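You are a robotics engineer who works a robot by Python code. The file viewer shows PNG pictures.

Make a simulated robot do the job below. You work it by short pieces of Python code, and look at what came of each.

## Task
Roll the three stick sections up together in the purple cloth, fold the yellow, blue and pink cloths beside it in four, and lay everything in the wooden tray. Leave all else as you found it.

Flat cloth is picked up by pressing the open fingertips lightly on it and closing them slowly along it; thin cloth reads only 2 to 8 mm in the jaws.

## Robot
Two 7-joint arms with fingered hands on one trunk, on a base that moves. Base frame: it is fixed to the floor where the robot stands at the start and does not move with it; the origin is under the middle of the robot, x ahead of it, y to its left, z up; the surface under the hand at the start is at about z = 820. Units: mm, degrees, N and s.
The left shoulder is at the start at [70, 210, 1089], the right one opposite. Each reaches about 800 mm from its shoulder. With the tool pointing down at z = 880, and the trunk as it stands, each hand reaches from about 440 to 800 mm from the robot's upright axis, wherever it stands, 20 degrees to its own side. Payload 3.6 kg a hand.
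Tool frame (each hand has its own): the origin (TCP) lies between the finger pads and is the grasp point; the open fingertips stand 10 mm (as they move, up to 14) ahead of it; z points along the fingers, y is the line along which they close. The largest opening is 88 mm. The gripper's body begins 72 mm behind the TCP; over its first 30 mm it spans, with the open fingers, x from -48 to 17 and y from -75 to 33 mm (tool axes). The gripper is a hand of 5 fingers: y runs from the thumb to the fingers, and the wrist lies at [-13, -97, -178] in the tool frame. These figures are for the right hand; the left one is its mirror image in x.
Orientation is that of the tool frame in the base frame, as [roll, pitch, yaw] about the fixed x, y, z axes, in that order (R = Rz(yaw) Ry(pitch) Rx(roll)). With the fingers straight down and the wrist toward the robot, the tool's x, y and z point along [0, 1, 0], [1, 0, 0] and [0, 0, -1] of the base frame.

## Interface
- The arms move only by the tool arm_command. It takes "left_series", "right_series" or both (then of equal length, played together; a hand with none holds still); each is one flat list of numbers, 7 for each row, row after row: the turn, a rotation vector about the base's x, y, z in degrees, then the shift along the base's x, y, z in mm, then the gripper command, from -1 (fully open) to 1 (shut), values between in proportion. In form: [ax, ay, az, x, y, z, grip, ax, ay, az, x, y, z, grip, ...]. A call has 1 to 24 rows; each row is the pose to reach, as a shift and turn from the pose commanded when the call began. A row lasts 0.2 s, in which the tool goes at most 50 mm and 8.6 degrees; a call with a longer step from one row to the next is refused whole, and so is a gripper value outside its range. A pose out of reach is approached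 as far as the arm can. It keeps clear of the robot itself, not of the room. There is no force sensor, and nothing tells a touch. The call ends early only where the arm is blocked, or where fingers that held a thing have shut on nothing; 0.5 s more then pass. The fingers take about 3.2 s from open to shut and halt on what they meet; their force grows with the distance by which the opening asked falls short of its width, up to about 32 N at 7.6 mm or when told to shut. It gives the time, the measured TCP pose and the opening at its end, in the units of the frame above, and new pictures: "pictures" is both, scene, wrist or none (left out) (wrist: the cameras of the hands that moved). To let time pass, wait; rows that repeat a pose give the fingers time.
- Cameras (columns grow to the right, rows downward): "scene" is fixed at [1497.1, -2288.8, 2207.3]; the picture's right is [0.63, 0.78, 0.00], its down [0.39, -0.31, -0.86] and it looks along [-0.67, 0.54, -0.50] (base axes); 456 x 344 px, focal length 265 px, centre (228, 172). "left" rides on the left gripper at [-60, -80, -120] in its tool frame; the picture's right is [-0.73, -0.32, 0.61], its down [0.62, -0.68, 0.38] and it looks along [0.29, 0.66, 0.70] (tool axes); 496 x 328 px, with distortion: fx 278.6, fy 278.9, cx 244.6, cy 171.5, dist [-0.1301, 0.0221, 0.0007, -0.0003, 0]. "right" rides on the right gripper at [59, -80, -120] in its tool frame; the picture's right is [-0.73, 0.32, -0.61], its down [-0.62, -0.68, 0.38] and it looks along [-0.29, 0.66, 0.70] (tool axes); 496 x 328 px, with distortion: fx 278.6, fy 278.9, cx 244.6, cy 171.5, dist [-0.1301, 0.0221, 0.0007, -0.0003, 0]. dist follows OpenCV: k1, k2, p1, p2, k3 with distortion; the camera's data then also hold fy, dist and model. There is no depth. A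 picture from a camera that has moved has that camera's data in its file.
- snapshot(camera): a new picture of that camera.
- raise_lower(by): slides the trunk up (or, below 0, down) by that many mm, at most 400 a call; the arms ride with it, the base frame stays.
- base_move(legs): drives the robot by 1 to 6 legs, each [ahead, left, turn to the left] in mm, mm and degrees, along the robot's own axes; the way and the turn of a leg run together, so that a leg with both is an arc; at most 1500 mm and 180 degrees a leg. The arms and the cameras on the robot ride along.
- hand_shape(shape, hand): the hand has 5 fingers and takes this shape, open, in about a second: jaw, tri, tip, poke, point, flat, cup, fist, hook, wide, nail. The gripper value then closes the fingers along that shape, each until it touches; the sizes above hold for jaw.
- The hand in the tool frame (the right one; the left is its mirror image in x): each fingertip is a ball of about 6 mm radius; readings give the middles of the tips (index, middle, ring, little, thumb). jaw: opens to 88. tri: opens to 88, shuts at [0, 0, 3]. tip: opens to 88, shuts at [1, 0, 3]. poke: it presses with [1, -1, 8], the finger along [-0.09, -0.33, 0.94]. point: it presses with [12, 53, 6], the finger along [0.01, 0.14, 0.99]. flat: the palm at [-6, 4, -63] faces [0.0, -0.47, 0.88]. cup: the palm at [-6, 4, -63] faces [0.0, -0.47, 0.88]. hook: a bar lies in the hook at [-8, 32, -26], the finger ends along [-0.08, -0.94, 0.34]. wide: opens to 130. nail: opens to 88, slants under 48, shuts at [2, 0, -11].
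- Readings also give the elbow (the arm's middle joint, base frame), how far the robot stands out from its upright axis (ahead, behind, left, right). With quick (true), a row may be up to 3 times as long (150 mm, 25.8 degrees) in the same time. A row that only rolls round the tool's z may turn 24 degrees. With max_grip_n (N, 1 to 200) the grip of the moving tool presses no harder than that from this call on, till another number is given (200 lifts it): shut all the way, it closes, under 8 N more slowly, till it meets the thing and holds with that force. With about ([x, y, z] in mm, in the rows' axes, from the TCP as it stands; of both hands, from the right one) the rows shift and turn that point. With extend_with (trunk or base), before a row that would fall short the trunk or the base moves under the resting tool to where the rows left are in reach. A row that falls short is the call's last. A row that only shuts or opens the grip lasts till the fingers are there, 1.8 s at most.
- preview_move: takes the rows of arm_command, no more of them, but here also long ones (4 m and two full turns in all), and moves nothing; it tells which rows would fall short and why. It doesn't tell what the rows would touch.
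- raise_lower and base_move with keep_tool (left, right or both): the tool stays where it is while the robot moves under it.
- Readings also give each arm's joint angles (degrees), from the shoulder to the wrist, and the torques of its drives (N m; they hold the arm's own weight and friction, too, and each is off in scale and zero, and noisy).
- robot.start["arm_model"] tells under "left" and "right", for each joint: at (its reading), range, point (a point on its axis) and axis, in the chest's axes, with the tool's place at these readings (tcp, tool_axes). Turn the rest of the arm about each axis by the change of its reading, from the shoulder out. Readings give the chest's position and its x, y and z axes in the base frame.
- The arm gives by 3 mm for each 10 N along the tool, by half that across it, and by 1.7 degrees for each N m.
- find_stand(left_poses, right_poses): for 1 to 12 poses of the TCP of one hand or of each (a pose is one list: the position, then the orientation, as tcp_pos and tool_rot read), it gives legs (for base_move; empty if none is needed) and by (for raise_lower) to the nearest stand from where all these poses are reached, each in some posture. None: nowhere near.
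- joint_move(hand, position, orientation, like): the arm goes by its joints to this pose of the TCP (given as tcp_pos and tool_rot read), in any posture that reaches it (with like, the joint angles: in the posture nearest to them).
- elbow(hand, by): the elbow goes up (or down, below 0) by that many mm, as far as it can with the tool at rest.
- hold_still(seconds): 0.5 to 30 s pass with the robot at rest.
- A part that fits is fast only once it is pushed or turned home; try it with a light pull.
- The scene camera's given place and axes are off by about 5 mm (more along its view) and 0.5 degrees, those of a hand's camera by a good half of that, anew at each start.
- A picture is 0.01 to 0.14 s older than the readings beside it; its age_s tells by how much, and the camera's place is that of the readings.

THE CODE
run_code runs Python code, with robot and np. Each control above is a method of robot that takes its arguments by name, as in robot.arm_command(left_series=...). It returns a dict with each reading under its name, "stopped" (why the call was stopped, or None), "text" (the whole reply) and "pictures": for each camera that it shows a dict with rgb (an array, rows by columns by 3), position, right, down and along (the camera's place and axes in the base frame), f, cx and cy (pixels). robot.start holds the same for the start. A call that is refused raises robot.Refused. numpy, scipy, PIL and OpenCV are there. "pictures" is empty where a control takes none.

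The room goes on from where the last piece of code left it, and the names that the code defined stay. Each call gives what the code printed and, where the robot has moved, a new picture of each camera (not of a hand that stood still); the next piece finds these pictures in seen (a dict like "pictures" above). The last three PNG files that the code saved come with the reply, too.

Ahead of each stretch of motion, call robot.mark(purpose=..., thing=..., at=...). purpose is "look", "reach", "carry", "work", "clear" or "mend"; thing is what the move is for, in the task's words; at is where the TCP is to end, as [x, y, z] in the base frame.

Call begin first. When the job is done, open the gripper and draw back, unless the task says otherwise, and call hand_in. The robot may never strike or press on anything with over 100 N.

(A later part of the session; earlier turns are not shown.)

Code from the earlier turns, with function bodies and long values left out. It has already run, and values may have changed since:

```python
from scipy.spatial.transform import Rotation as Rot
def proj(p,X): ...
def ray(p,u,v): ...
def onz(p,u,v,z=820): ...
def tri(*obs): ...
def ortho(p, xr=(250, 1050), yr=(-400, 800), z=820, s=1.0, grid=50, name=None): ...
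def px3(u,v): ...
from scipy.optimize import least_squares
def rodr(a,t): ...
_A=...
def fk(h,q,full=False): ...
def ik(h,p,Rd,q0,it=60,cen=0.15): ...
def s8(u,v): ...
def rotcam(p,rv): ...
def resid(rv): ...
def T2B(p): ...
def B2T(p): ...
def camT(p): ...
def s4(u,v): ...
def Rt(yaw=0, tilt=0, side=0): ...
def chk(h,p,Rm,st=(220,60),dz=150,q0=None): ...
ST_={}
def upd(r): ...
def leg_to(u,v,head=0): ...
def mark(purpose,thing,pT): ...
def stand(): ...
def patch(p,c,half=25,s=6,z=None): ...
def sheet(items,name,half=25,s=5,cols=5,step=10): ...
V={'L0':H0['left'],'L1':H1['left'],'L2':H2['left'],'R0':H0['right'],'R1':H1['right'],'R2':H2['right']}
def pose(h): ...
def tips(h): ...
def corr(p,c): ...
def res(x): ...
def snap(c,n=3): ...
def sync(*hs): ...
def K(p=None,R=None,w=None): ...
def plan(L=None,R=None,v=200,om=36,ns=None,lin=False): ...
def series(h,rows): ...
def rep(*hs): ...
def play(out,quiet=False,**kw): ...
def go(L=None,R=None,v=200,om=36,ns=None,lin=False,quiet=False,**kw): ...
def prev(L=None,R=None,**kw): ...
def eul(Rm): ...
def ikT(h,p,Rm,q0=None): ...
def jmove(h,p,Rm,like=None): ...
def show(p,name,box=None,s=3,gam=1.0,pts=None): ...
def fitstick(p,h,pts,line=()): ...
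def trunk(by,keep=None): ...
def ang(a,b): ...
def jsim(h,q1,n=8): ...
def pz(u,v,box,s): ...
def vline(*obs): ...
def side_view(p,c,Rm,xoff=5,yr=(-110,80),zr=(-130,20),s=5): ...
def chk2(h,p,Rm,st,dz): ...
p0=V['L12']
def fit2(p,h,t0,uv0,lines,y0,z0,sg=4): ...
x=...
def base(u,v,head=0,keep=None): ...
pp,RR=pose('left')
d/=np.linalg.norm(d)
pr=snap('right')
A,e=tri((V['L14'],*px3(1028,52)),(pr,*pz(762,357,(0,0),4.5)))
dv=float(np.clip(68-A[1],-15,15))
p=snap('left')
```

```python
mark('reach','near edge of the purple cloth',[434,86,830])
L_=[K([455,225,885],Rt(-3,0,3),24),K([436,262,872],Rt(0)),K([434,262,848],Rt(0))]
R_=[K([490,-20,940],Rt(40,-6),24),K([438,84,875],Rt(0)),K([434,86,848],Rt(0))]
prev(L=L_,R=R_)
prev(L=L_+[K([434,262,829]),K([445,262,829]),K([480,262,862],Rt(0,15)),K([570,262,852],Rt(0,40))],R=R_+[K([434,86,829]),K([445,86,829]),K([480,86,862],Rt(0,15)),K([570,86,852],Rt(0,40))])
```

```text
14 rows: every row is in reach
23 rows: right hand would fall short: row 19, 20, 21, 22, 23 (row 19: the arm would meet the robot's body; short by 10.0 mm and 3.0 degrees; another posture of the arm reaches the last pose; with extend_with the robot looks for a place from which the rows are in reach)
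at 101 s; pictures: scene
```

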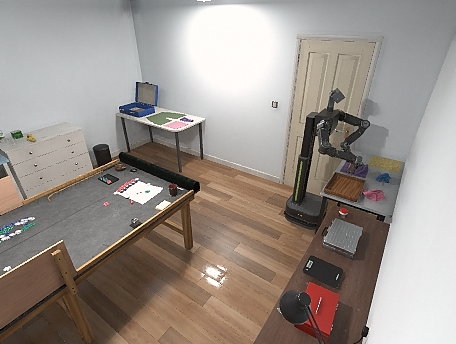

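```python
def swivel(h,p,Rm,st=None,j3s=(-146,-135,-120,-105,-90,-75,-60,-45,-30,-15)):
    s=stand() if st is None else st
    cp=np.array([s[0],s[1],s[3]]);A=Rot.from_euler('z',s[2],degrees=True).as_matrix();pt=A.T@(np.array(p)-cp);Rd=A.T@Rm;rg=_A[h][5];out=[]
    for j3 in j3s:
        best=None
        for q0 in([ -10+(-j3-40)*0.9,25,100,0,-60,60],[-10+(-j3-40)*0.9,25,90,70,-60,30]):
            def f(x):
                pp,RR=fk(h,np.r_[x[:2],j3,x[2:]]);return np.r_[(pp-pt),Rot.from_matrix(Rd@RR.T).as_rotvec()*200]
            r=least_squares(f,q0,max_nfev=40)
            if r.cost<1 and r.x[4]<0 and r.x[2]>0:best=r.x;break
        if best is not None:
            q=np.r_[best[:2],j3,best[2:]];m=np.minimum(q-rg[:,0],rg[:,1]-q);el=cp+A@fk(h,q,True)[2][3]
            out.append((q,m.min(),el))
    return out
for P_,Rm in(([434,86,829],Rt(0)),([480,86,862],Rt(0,15)),([570,86,852],Rt(0,40)),([540,86,838],Rt(0,-22)),([600,86,850],Rt(0,55))):
    print(P_)
    for q,m,el in swivel('right',P_,Rm):print('  ',q.round(),round(m),el.round())
```

```text
[434, 86, 829]
   [  75.   -2. -146.  112.   22.  -80.  149.] 1 [ 481.  -81. 1210.]
   [  66.   10. -135.  112.   14.  -85.  135.] -4 [ 462. -136. 1168.]
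   [  53.   19. -120.  112.    5.  -88.  118.] -7 [ 420. -184. 1120.]
   [  39.   25. -105.  112.   -4.  -88.  104.] -7 [ 370. -208. 1081.]
   [ 26.  26. -90. 112. -11. -86.  91.] -5 [ 316. -215. 1051.]
   [ 12.  25. -75. 112. -18. -83.  78.] -2 [ 259. -208. 1028.]
   [ -2.  19. -60. 112. -25. -78.  65.] 3 [ 197. -184. 1012.]
   [-15.  10. -45. 112. -31. -70.  49.] 11 [ 133. -136. 1009.]
   [-27.  -6. -30. 112. -36. -58.  30.] 17 [  76.  -57. 1029.]
   [-37. -29. -15. 112. -34. -43.   2.] -6 [  55.   50. 1082.]
[480, 86, 862]
   [  92.   -1. -146.  110.   42.  -52.  139.] 1 [ 498.  -85. 1297.]
   [  83.   10. -135.  110.   40.  -62.  126.] 12 [ 492. -137. 1254.]
   [  70.   19. -120.  110.   35.  -71.  112.] 10 [ 467. -182. 1197.]
   [  57.   24. -105.  110.   29.  -79.   99.] 2 [ 432. -206. 1147.]
   [ 44.  26. -90. 110.  22. -84.  88.] -3 [ 391. -213. 1102.]
   [ 30.  24. -75. 110.  14. -88.  76.] -7 [ 345. -206. 1063.]
   [ 17.  19. -60. 110.   5. -91.  62.] -10 [ 293. -182. 1030.]
   [  4.  10. -45. 110.  -6. -91.  46.] -10 [ 235. -137. 1007.]
   [ -7.  -6. -30. 110. -19. -86.  26.] -5 [ 178.  -62. 1006.]
   [-16. -27. -15. 110. -31. -76.   4.] -4 [ 142.   39. 1043.]
[570, 86, 852]
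   [  87.   -2. -146.   69.  118.  -39.   58.] 1 [ 495.  -78. 1273.]
   [  83.    4. -135.   69.  105.  -47.   62.] 12 [ 493. -104. 1252.]
   [  75.    9. -120.   69.   90.  -56.   63.] 25 [ 484. -130. 1219.]
   [  67.   13. -105.   69.   77.  -66.   62.] 15 [ 469. -146. 1184.]
   [ 58.  14. -90.  69.  66. -74.  59.] 7 [ 450. -151. 1150.]
   [ 49.  13. -75.  69.  54. -82.  54.] -1 [ 428. -146. 1118.]
   [ 41.   9. -60.  69.  41. -89.  48.] -8 [ 403. -130. 1089.]
   [ 33.   4. -45.  69.  27. -95.  40.] -14 [ 378. -104. 1066.]
   [ 27.  -4. -30.  69.  11. -98.  30.] -17 [ 354.  -68. 1052.]
   [ 23. -14. -15.  69.  -5. -99.  19.] -18 [ 334.  -24. 1050.]
[540, 86, 838]
   [  72.    0. -146.   99.    7.  -88.  146.] -7 [ 474.  -90. 1192.]
   [  64.    9. -135.   99.   -2.  -89.  134.] -8 [ 458. -133. 1160.]
   [  53.   17. -120.   99.  -13.  -87.  120.] -6 [ 423. -173. 1119.]
   [  41.   22. -105.   99.  -23.  -83.  108.] -2 [ 380. -195. 1084.]
   [ 29.  23. -90.  99. -30. -77.  97.] 4 [ 334. -201. 1055.]
   [ 17.  22. -75.  99. -37. -71.  87.] 10 [ 285. -195. 1031.]
   [  5.  17. -60.  99. -43. -63.  77.] 18 [ 233. -173. 1013.]
   [ -6.   9. -45.  99. -49. -52.  65.] 29 [ 180. -134. 1004.]
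   [-16.  -4. -30.  99. -52. -39.  50.] 19 [ 133.  -72. 1010.]
   [-23. -20. -15.  99. -48. -25.  27.] 3 [ 107.    7. 1037.]
[600, 86, 850]
   [  68.  -12. -146.   19.  143.  -72.   24.] 1 [ 457.  -24. 1180.]
   [  67.  -11. -135.   19.  131.  -73.   25.] 8 [ 457.  -27. 1178.]
   [  65.  -10. -120.   19.  116.  -75.   26.] 6 [ 456.  -30. 1174.]
   [  63.   -9. -105.   19.  100.  -77.   27.] 4 [ 454.  -32. 1169.]
   [ 61.  -8. -90.  19.  85. -80.  27.] 1 [ 452.  -33. 1165.]
   [ 58.  -9. -75.  19.  70. -83.  27.] -2 [ 449.  -32. 1160.]
   [ 56. -10. -60.  19.  54. -85.  26.] -4 [ 446.  -30. 1156.]
   [ 54. -11. -45.  19.  39. -87.  24.] -6 [ 443.  -27. 1153.]
   [ 52. -13. -30.  19.  24. -88.  22.] -7 [ 441.  -23. 1151.]
   [ 52. -15. -15.  19.   9. -89.  19.] -8 [ 439.  -18. 1150.]
at 101 s; pictures: none, as the robot has not moved
```

```python
poses=[([434,829],0),([480,862],15),([570,852],40),([545,838],-20),([560,842],10),([585,850],55),([590,838],-20),([630,850],55)]
for su in (120,170,220):
  for cz in (1310,1360,1400):
    st=np.array([su,125,0,cz]);row=[]
    for (u,z),t in poses:
        o=swivel('right',[u,86,z],Rt(0,t),st,j3s=(-135,-115,-95));d_={round(q[2]):round(m) for q,m,el in o};row.append('/'.join(str(d_.get(j,'x')) for j in(-135,-115,-95)))
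    print(su,cz,row)
```

```text
120 1310 ['-3/-5/-4', '12/8/0', '12/22/10', '-4/-2/4', '12/18/10', '12/9/2', '4/5/9', 'x/x/x']
120 1360 ['2/1/4', '12/13/6', '12/25/15', '1/4/10', '12/23/17', 'x/x/x', '8/11/15', 'x/x/x']
120 1400 ['7/7/10', '12/17/12', '12/28/20', '6/9/15', '12/28/23', 'x/x/x', '12/16/21', 'x/x/x']
170 1310 ['-12/-12/-8', '12/1/-6', '12/21/8', '-13/-8/-1', '12/11/4', '12/14/3', '-5/-2/3', '12/10/2']
170 1360 ['-6/-5/0', '12/6/1', '12/25/13', '-7/-2/5', '12/16/11', '12/16/7', '0/4/10', 'x/x/x']
170 1400 ['-1/1/6', '12/11/7', '12/28/17', '-2/3/10', '12/21/17', '12/16/11', '5/9/15', 'x/x/x']
220 1310 ['-20/-17/-11', '3/-7/-12', '12/19/5', '-20/-14/-5', '12/3/-1', '12/16/3', '-13/-9/-2', '12/14/3']
220 1360 ['-13/-9/-3', '6/-1/-4', '12/23/10', '-14/-8/1', '12/9/6', '12/19/7', '-8/-3/5', '12/16/7']
220 1400 ['-7/-3/3', '10/5/3', '12/26/15', '-9/-3/6', '12/14/12', '12/21/11', '-3/2/10', '12/17/11']
at 101 s; pictures: none, as the robot has not moved
```

```python
mark('reach','near edge of the purple cloth',[434,86,830])
trunk(85,'both')
o=swivel('right',[436,86,880],Rt(0),j3s=(-110,));print(o)
jmove('right',[436,86,880],Rt(0),like=o[0][0])
L_=[K([440,250,876],Rt(0),24),K([434,262,848],Rt(0))]
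R_=[K([435,86,868],Rt(0),24),K([434,86,848],Rt(0))]
prev(L=L_+[K([434,262,829]),K([445,262,829]),K([480,262,862],Rt(0,15)),K([570,262,852],Rt(0,40))],R=R_+[K([434,86,829]),K([445,86,829]),K([480,86,862],Rt(0,15)),K([570,86,852],Rt(0,40))])
```

```text
stand [ 122.9  105.2    0.1 1395.2]
left T [470.2 174.4 877.8] cmd-meas [0. 0. 0.] dR 0.0 w 26.5 q [  69.   12. -142.  106.   11.  -75.  130.] el [ 466.  364. 1264.]
right T [ 576.  -175.9  998.8] cmd-meas [0. 0. 0.] dR 0.0 w 87.8 q [ 38.  60. -61.  78. 125. -63. -97.] el [ 316. -357. 1266.]
[(array([  40.8,   22.2, -110. ,  105.1,   -3.7,  -83.1,  109. ]), np.float64(-2.053372338291311), array([ 376.1, -196.1, 1166.1]))]
Traceback (most recent call last):
  File "code52", line 5, in <module>
    jmove('right',[436,86,880],Rt(0),like=o[0][0])
    ~~~~~^^^^^^^^^^^^^^^^^^^^^^^^^^^^^^^^^^^^^^^^^
  File "code13", line 74, in jmove
    upd(robot.joint_move(hand=h,position=[float(x) for x in T2B(p)],orientation=eul(Rm),like=[float(x) for x in like]));CMD[h]=(np.array(p,float),Rm);rep(h)
        ~~~~~~~~~~~~~~~~^^^^^^^^^^^^^^^^^^^^^^^^^^^^^^^^^^^^^^^^^^^^^^^^^^^^^^^^^^^^^^^^^^^^^^^^^^^^^^^^^^^^^^^^^^^^^^
Refused: it found no way there; nothing moved
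at 103 s; pictures: scene
```

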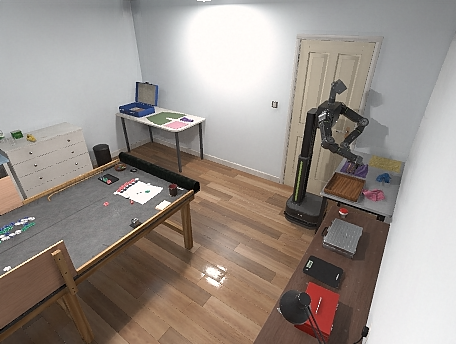

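```python
go(L=[K([442,248,876],Rt(0),24),K([434,262,850],Rt(0))],v=[150,90])
o=swivel('right',[434,86,868],Rt(0,3),j3s=(-110,));print(o)
jmove('right',[434,86,868],Rt(0,3),like=o[0][0])
L_=[K([434,262,848],Rt(0))]
R_=[K([434,86,848],Rt(0),24)]
prev(L=L_+[K([434,262,829]),K([445,262,829]),K([480,262,862],Rt(0,15)),K([570,262,852],Rt(0,40))],R=R_+[K([434,86,829]),K([445,86,829]),K([480,86,862],Rt(0,15)),K([570,86,852],Rt(0,40))])
p=snap('left');ortho(p,(380,700),(-20,380),822,s=2.5,grid=20,name='a.png')
p=snap('right');ortho(p,(380,700),(-20,380),822,s=2.5,grid=20,name='b.png')
```

```text
t 104.7 rows 5
left T [434.2 263.  850.6] cmd-meas [-0.2 -1.  -0.6] dR 0.1 w 22.4 q [  51.   39. -129.  109.  -12.  -69.  124.] el [ 377.  492. 1223.]
[(array([  41.1,   21.8, -110. ,  103.1,   -0.4,  -80.3,  108.7]), np.float64(0.6705122013456162), array([ 378.2, -193.9, 1165.9]))]
right T [434.   85.8 867.9] cmd-meas [0.  0.2 0.1] dR 0.1 w 85.6 q [  42.   22. -111.  104.   -1.  -81.  110.] el [ 381. -194. 1167.]
10 rows: every row is in reach
at 109 s; pictures: scene, right, left, a.png, b.png
```

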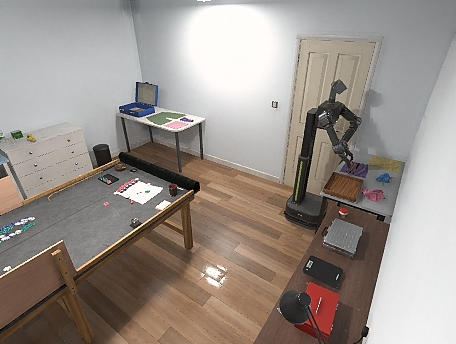

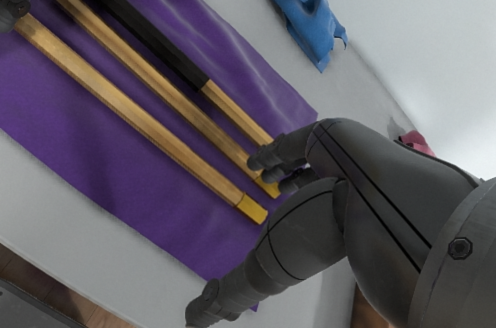

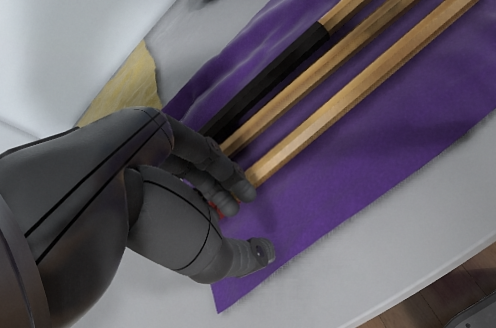

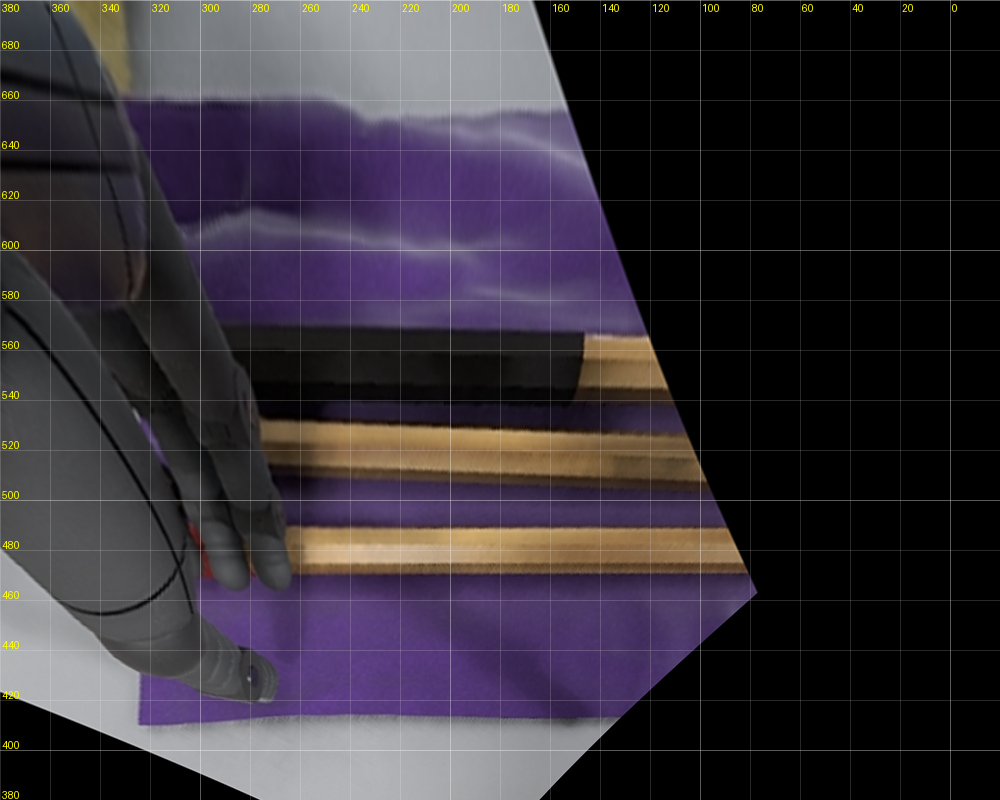

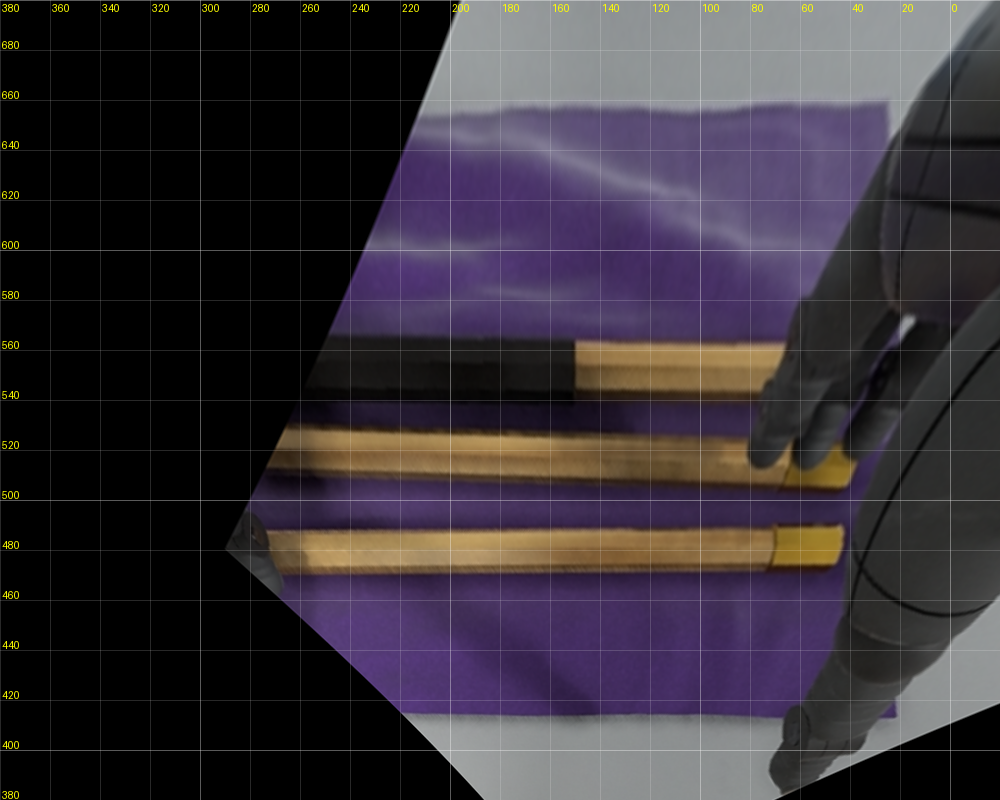

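```python
go(R=[K([434,86,850],Rt(0),23)],ns=[11],quiet=True)
go(L=[K([434,262,836]),K([434,262,829])],R=[K([434,86,836]),K([434,86,829])],v=[60,25])
print(ST_['left_fingertips'],ST_['right_fingertips']);print(tips('left')[:,2],tips('right')[:,2])
```

```text
t 113.6 rows 4
left T [434.  262.3 830.1] cmd-meas [-0.  -0.3 -1.1] dR 0.2 w 24.0 q [  44.   40. -121.  104.  -14.  -66.  120.] el [ 355.  493. 1203.]
right T [434.4  86.1 830.1] cmd-meas [-0.4 -0.1 -1.1] dR 0.2 w 23.0 q [  38.   19. -112.   95.   -7.  -76.  113.] el [ 367. -181. 1152.]
[[-5.1, 18.4, 3.9], [8.7, 18.6, 3.5], [23.6, 19.3, -0.3], [35.9, 20.0, -10.1], [-0.8, -18.6, 3.5]] [[5.0, 16.7, 2.7], [-9.2, 16.8, 3.6], [-22.4, 18.1, 0.7], [-36.1, 20.3, -10.3], [0.1, -17.6, 2.3]]
[826.2 826.6 830.3 840.1 826.6] [827.4 826.5 829.3 840.3 827.8]
at 114 s; pictures: scene, right, left
```

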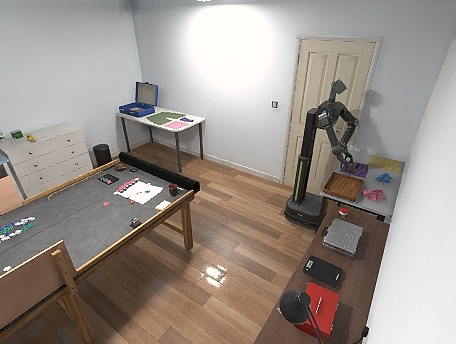

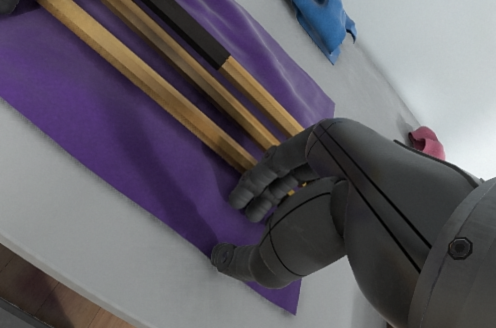

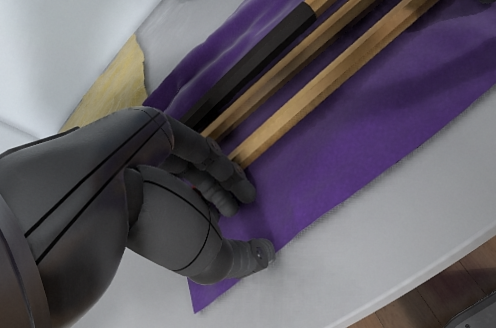

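```python
mark('work','roll the purple cloth over the stick sections',[452,86,850])
go(L=[K([441,262,828.7],w=0)],R=[K([441,86,828.7],w=0)],ns=[8],lin=True,max_grip_n=8)
print(ST_['left_fingertips'],ST_['right_fingertips'])
go(L=[K([452,262,848],Rt(0,5))],R=[K([452,86,848],Rt(0,5))],v=50)
def both(gam=0.7,s=2.4):
    pl,pr=snap('left'),snap('right');show(pl,'a.png',gam=gam,s=s);show(pr,'b.png',gam=gam,s=s);return pl,pr
pl,pr=both()
```

```text
t 118.0 rows 8
left T [440.9 262.4 829.9] cmd-meas [ 0.1 -0.4 -1.2] dR 0.2 w 0.0 q [  44.   40. -120.  103.  -14.  -65.  119.] el [ 357.  493. 1204.]
right T [440.8  85.9 829.8] cmd-meas [ 0.2  0.1 -1.1] dR 0.2 w 1.6 q [  38.   19. -112.   94.   -6.  -76.  112.] el [ 369. -181. 1153.]
[[-7.1, 3.0, 3.8], [8.4, 1.2, 2.8], [23.7, -1.8, 1.0], [36.5, 0.3, -11.2], [0.5, -0.8, 3.1]] [[5.3, 5.9, 2.8], [-9.1, 4.9, 2.6], [-23.1, 1.2, -0.1], [-36.1, 3.3, -9.9], [0.0, -5.1, 1.7]]
t 119.3 rows 3
left T [452.2 262.2 848.4] cmd-meas [-0.2 -0.2 -0.4] dR 0.4 w 0.0 q [  49.   42. -120.  107.   -4.  -62.  113.] el [ 368.  500. 1223.]
right T [452.   86.6 848.1] cmd-meas [ 0.  -0.6 -0.1] dR 0.1 w 0.8 q [  42.   20. -110.   97.    3.  -75.  108.] el [ 386. -186. 1168.]
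at 121 s; pictures: scene, right, left, a.png, b.png
```

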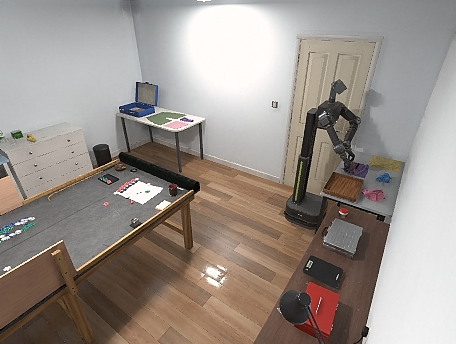

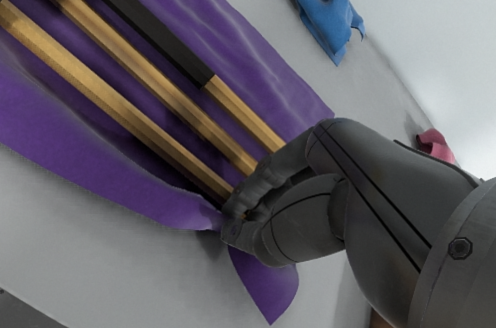

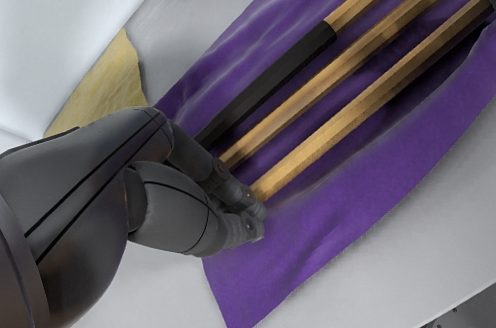

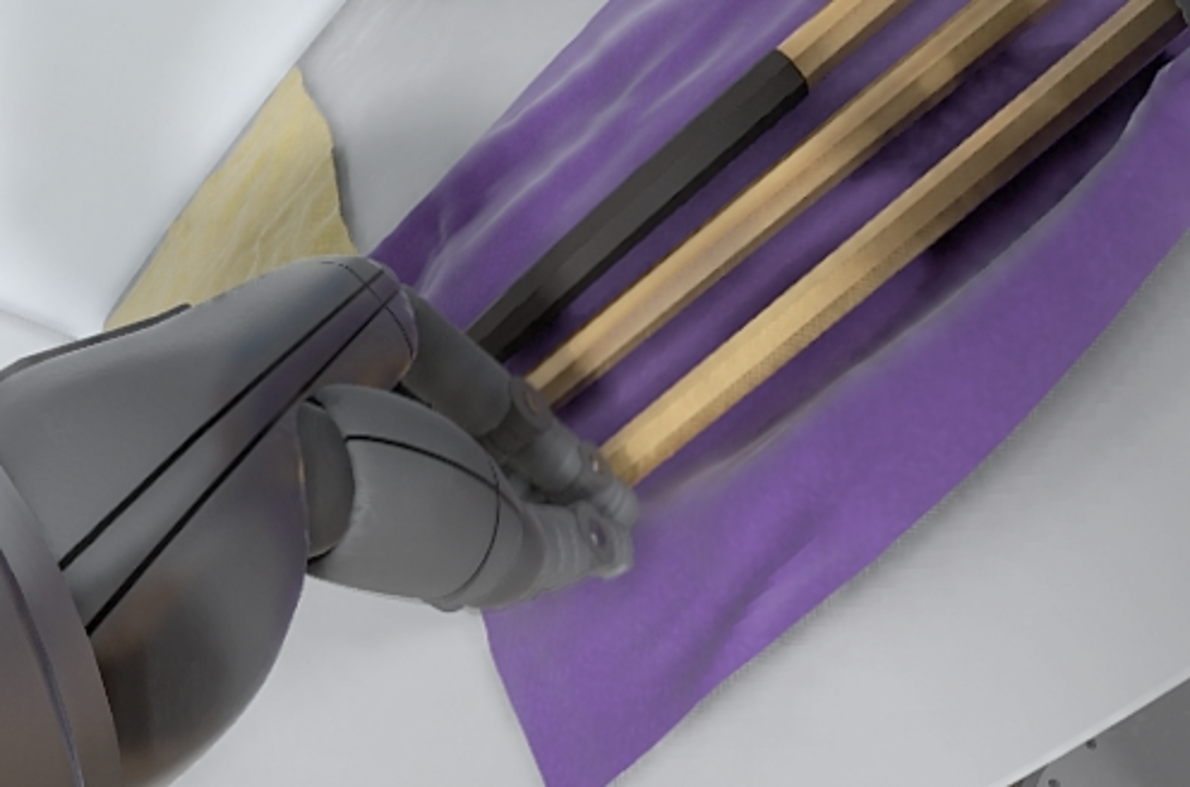

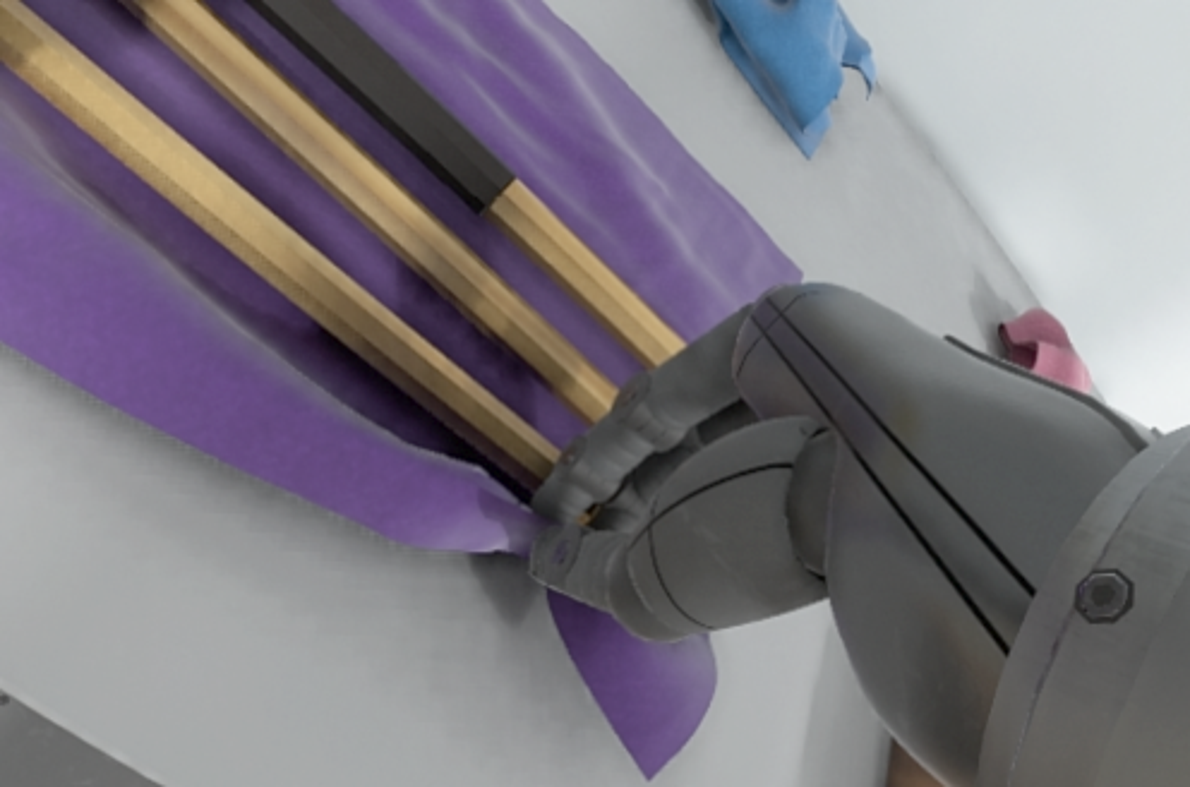

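```python
ortho(pl,(360,600),(60,360),822,s=3.5,grid=20,name='a.png')
ortho(pr,(360,600),(-20,280),822,s=3.5,grid=20,name='b.png')
print(ST_['left_fingertips'],ST_['right_fingertips'])
```

```text
[[-6.6, 4.3, 3.6], [10.4, 2.7, 2.7], [23.3, 1.7, 0.8], [36.2, 3.7, -11.7], [-0.6, -2.8, 3.0]] [[6.0, 6.8, 3.2], [-9.1, 4.9, 2.6], [-22.8, 0.1, 0.8], [-35.8, 1.6, -10.5], [1.2, -4.8, 2.7]]
at 121 s; pictures: a.png, b.png
```

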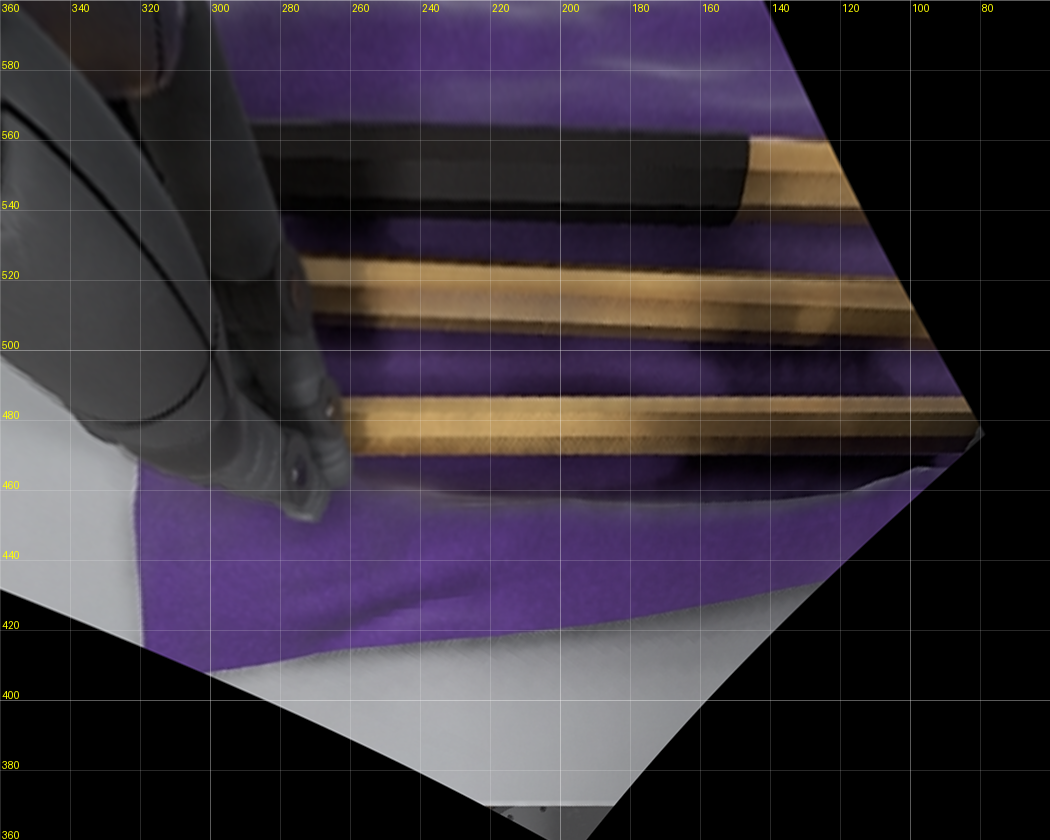

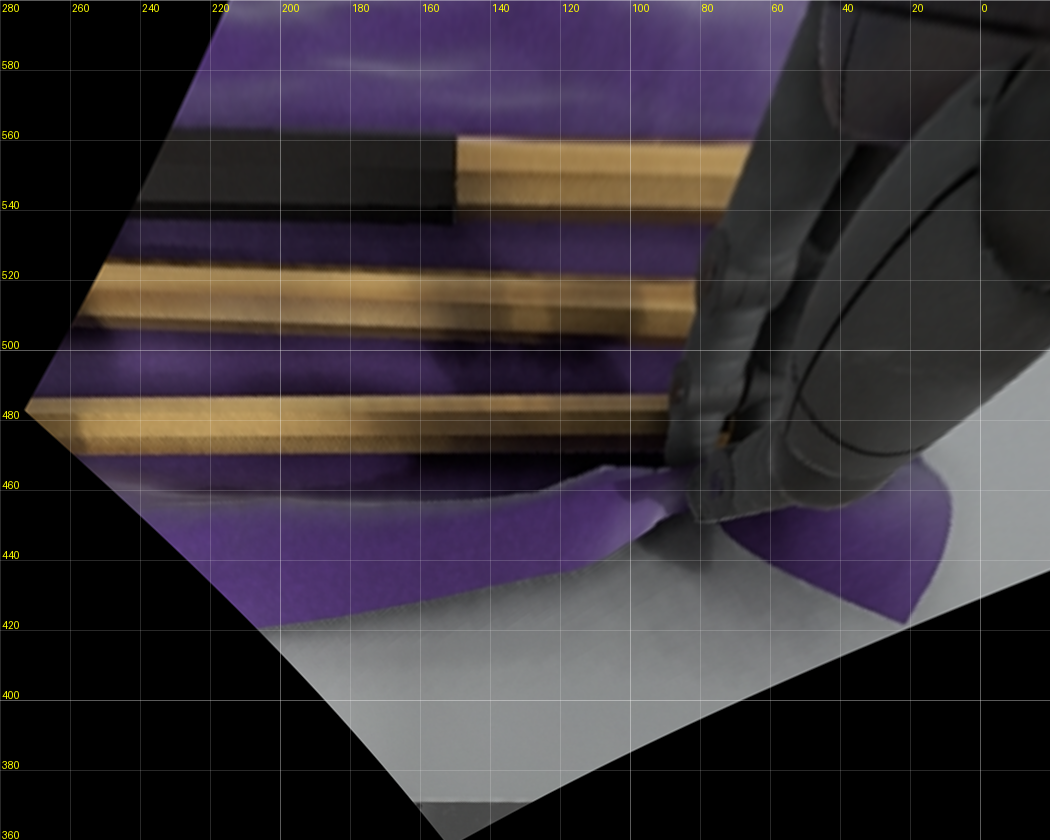

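```python
mark('mend','near corners of the purple cloth',[433,294,828])
go(L=[K([438,285,850],Rt(0),26)],R=[K([433,86,830],Rt(0))],v=40,quiet=True)
go(L=[K([433,294,848])],R=[K([430,86,830],w=24)],ns=[5],lin=True,quiet=True)
go(R=[K([431,80,850]),K([433,54,850],w=26)],v=90)
pl,pr=snap('left'),snap('right')
ortho(pl,(360,600),(60,360),822,s=3.5,grid=20,name='a.png')
ortho(pr,(360,600),(-20,280),822,s=3.5,grid=20,name='b.png')
```

```text
t 125.3 rows 4
right T [433.4  54.1 850. ] cmd-meas [-0.4 -0.1  0. ] dR 0.2 w 26.5 q [  40.   26. -113.  103.   -8.  -78.  113.] el [ 370. -215. 1167.]
at 125 s; pictures: scene, right, left, a.png, b.png
```

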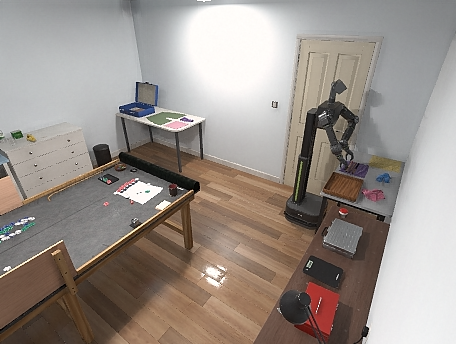

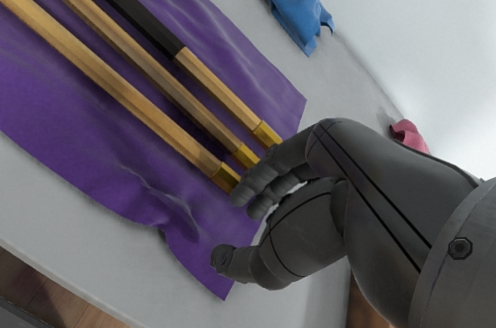

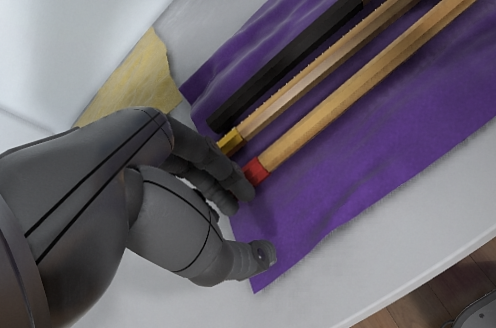

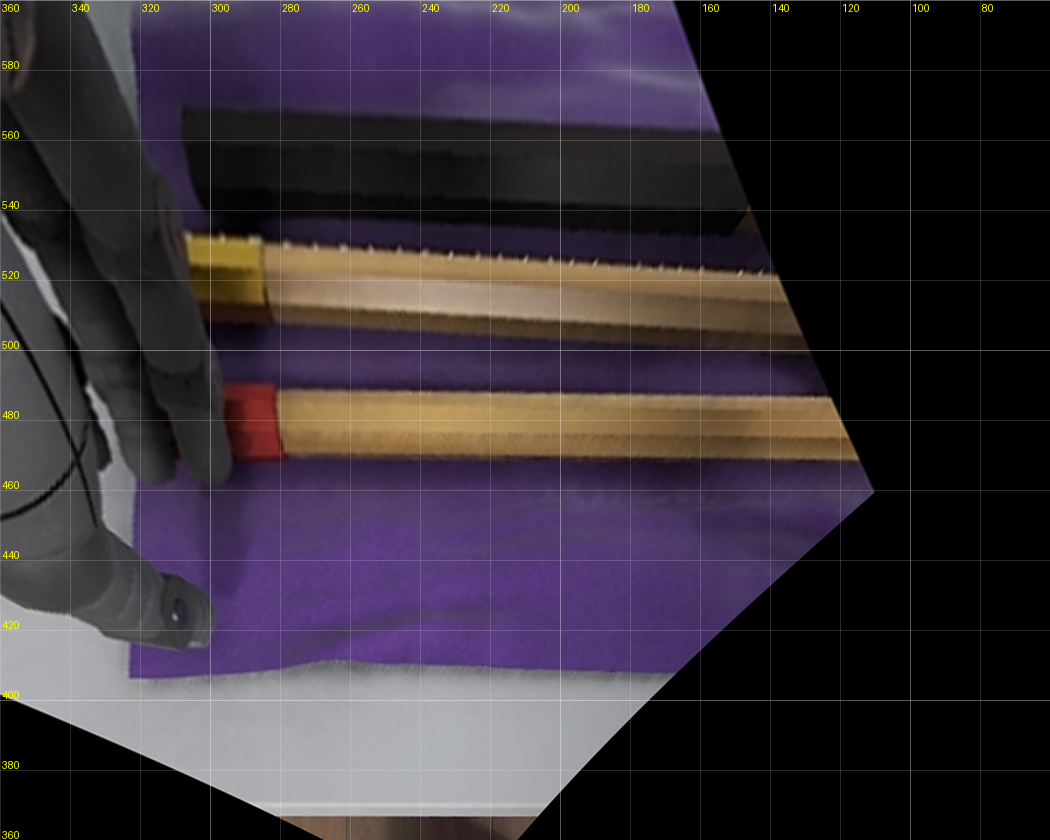

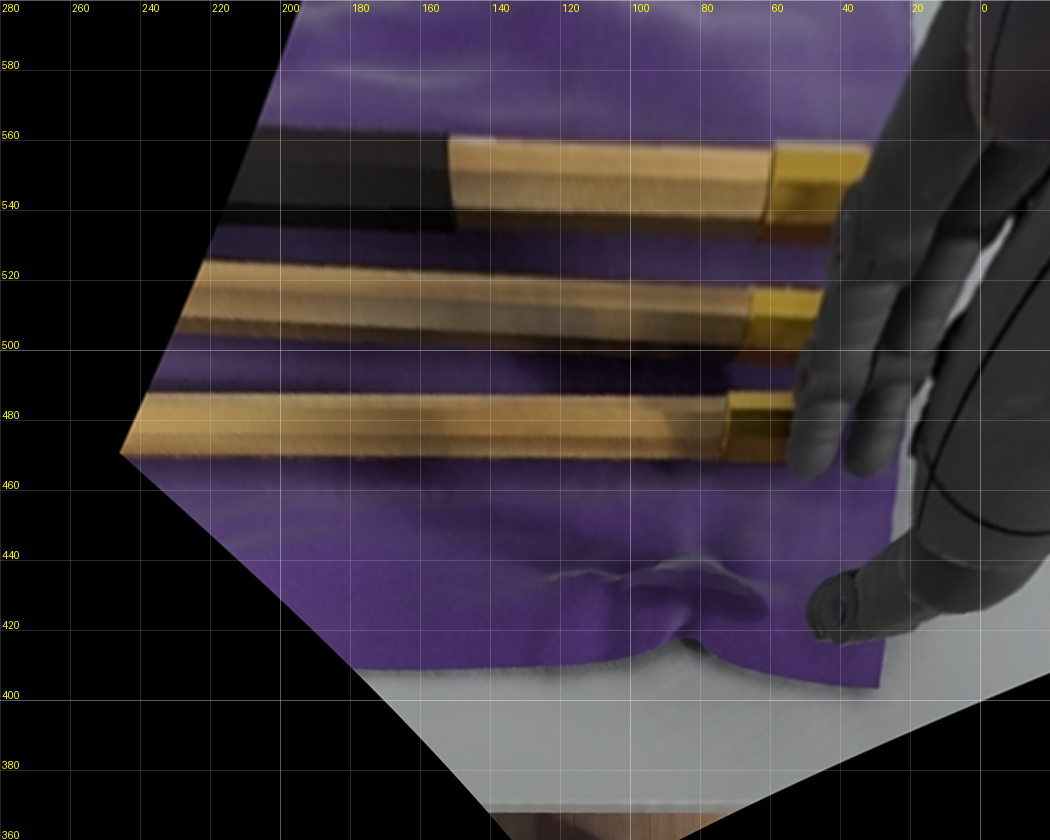

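```python
mark('reach','near corners of the purple cloth',[430,297,828])
go(L=[K([430,297,836]),K([430,297,827.3])],R=[K([429,53,836]),K([429,53,827.3])],v=[60,25])
print(tips('left')[:,2],tips('right')[:,2])
go(L=[K([438,297,827.3],w=0)],R=[K([437,53,827.3],w=0)],ns=[9],lin=True,max_grip_n=12)
print(ST_['left_fingertips'],ST_['right_fingertips'])
pl,pr=both()
```

```text
t 126.4 rows 4
left T [430.2 297.2 829.8] cmd-meas [-0.2 -0.2 -2.5] dR 0.2 w 26.5 q [  44.   45. -121.  105.  -18.  -62.  121.] el [ 341.  516. 1216.]
right T [428.9  53.6 829.8] cmd-meas [ 0.1 -0.6 -2.5] dR 0.3 w 27.0 q [  38.   24. -114.   98.   -9.  -75.  115.] el [ 365. -208. 1160.]
[827.4 826.  827.7 839.4 827.4] [826.5 826.5 830.6 839.3 827.9]
t 129.4 rows 9
left T [437.8 297.3 829.3] cmd-meas [ 0.2 -0.3 -2. ] dR 0.2 w 4.6 q [  44.   45. -121.  104.  -17.  -61.  120.] el [ 344.  515. 1217.]
right T [436.7  53.4 829.1] cmd-meas [ 0.3 -0.4 -1.8] dR 0.3 w 5.1 q [  39.   24. -114.   97.   -8.  -74.  114.] el [ 367. -208. 1162.]
[[-4.6, 7.0, 2.8], [9.0, 4.3, 2.0], [23.3, 2.8, 1.2], [35.0, 3.6, -9.8], [-1.5, -3.1, 0.2]] [[5.0, 6.0, 2.2], [-9.9, 7.1, 1.5], [-22.8, 3.6, -0.1], [-35.7, 5.3, -10.6], [-1.3, -3.2, 0.5]]
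at 129 s; pictures: scene, right, left, a.png, b.png
```

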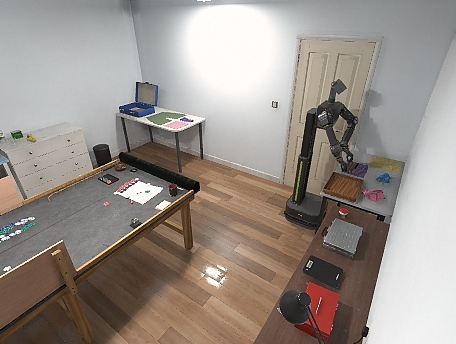

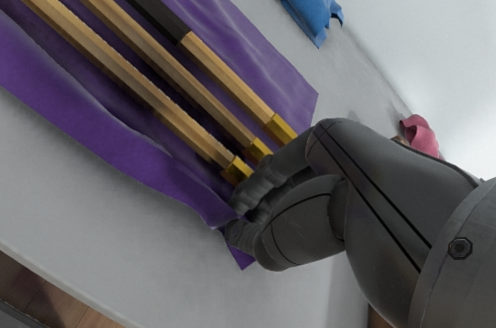

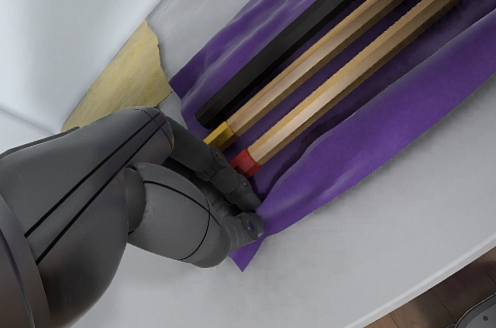

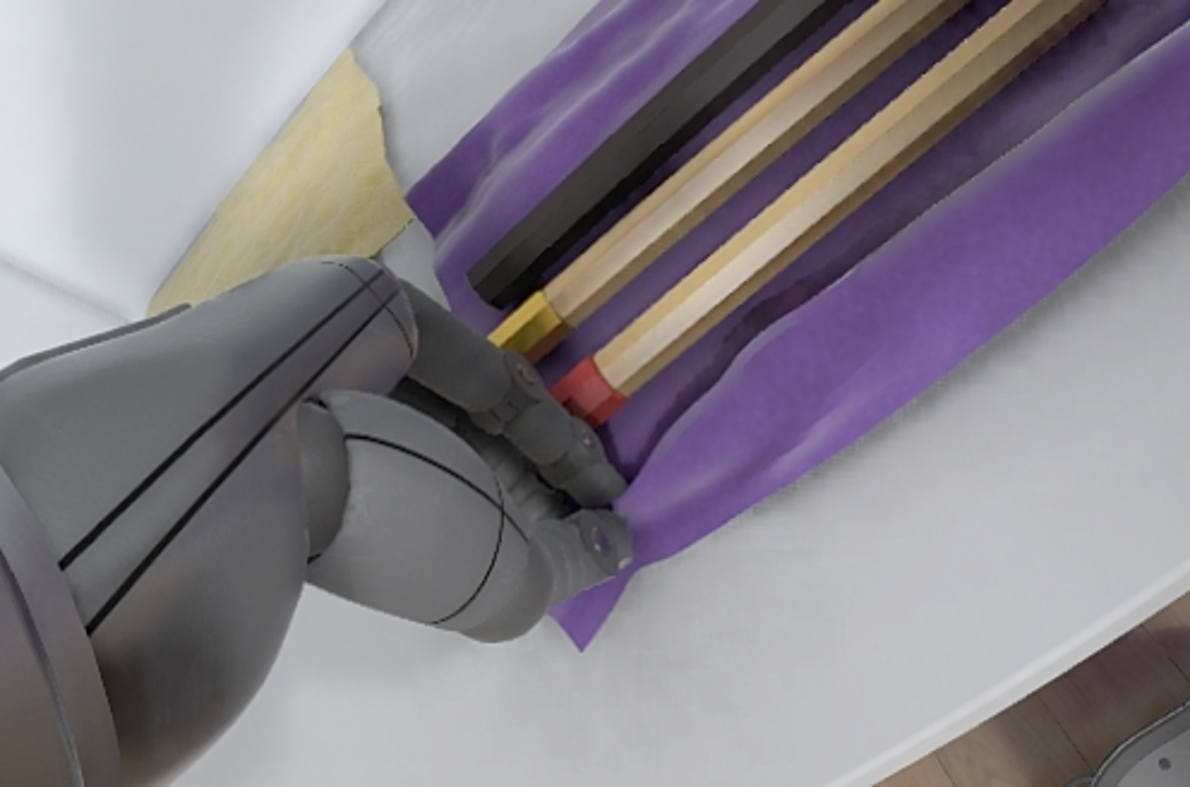

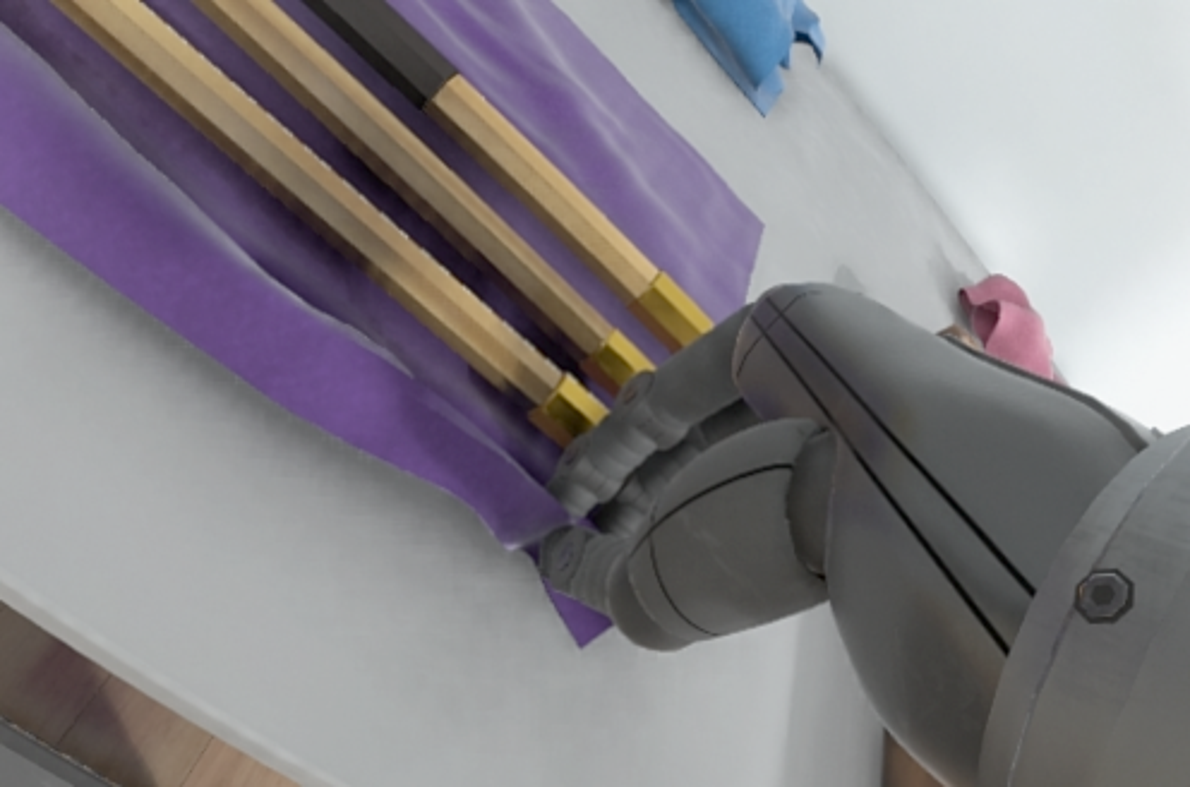

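```python
mark('work','roll the purple cloth over the stick sections',[560,298,852])
def two(seq,vl,vr,**kw):
    go(L=[K([u,vl,z],Rt(0,t),w) for u,z,t,w in seq],R=[K([u,vr,z],Rt(0,t),w) for u,z,t,w in seq],**kw)
two([(448,850,4,None),(482,864,14,None),(535,861,30,None)],298.5,52,v=60,om=25)
pl,pr=both()
```

```text
t 132.4 rows 12
left T [535.8 298.9 861.7] cmd-meas [-0.8 -0.4 -0.7] dR 0.3 w 1.4 q [  68.   36. -124.   86.   59.  -41.   72.] el [ 429.  476. 1282.]
right T [535.1  52.1 860.3] cmd-meas [-0.1 -0.1  0.7] dR 0.3 w 5.1 q [  55.   21. -104.   79.   50.  -59.   75.] el [ 433. -188. 1218.]
at 132 s; pictures: scene, right, left, a.png, b.png
```

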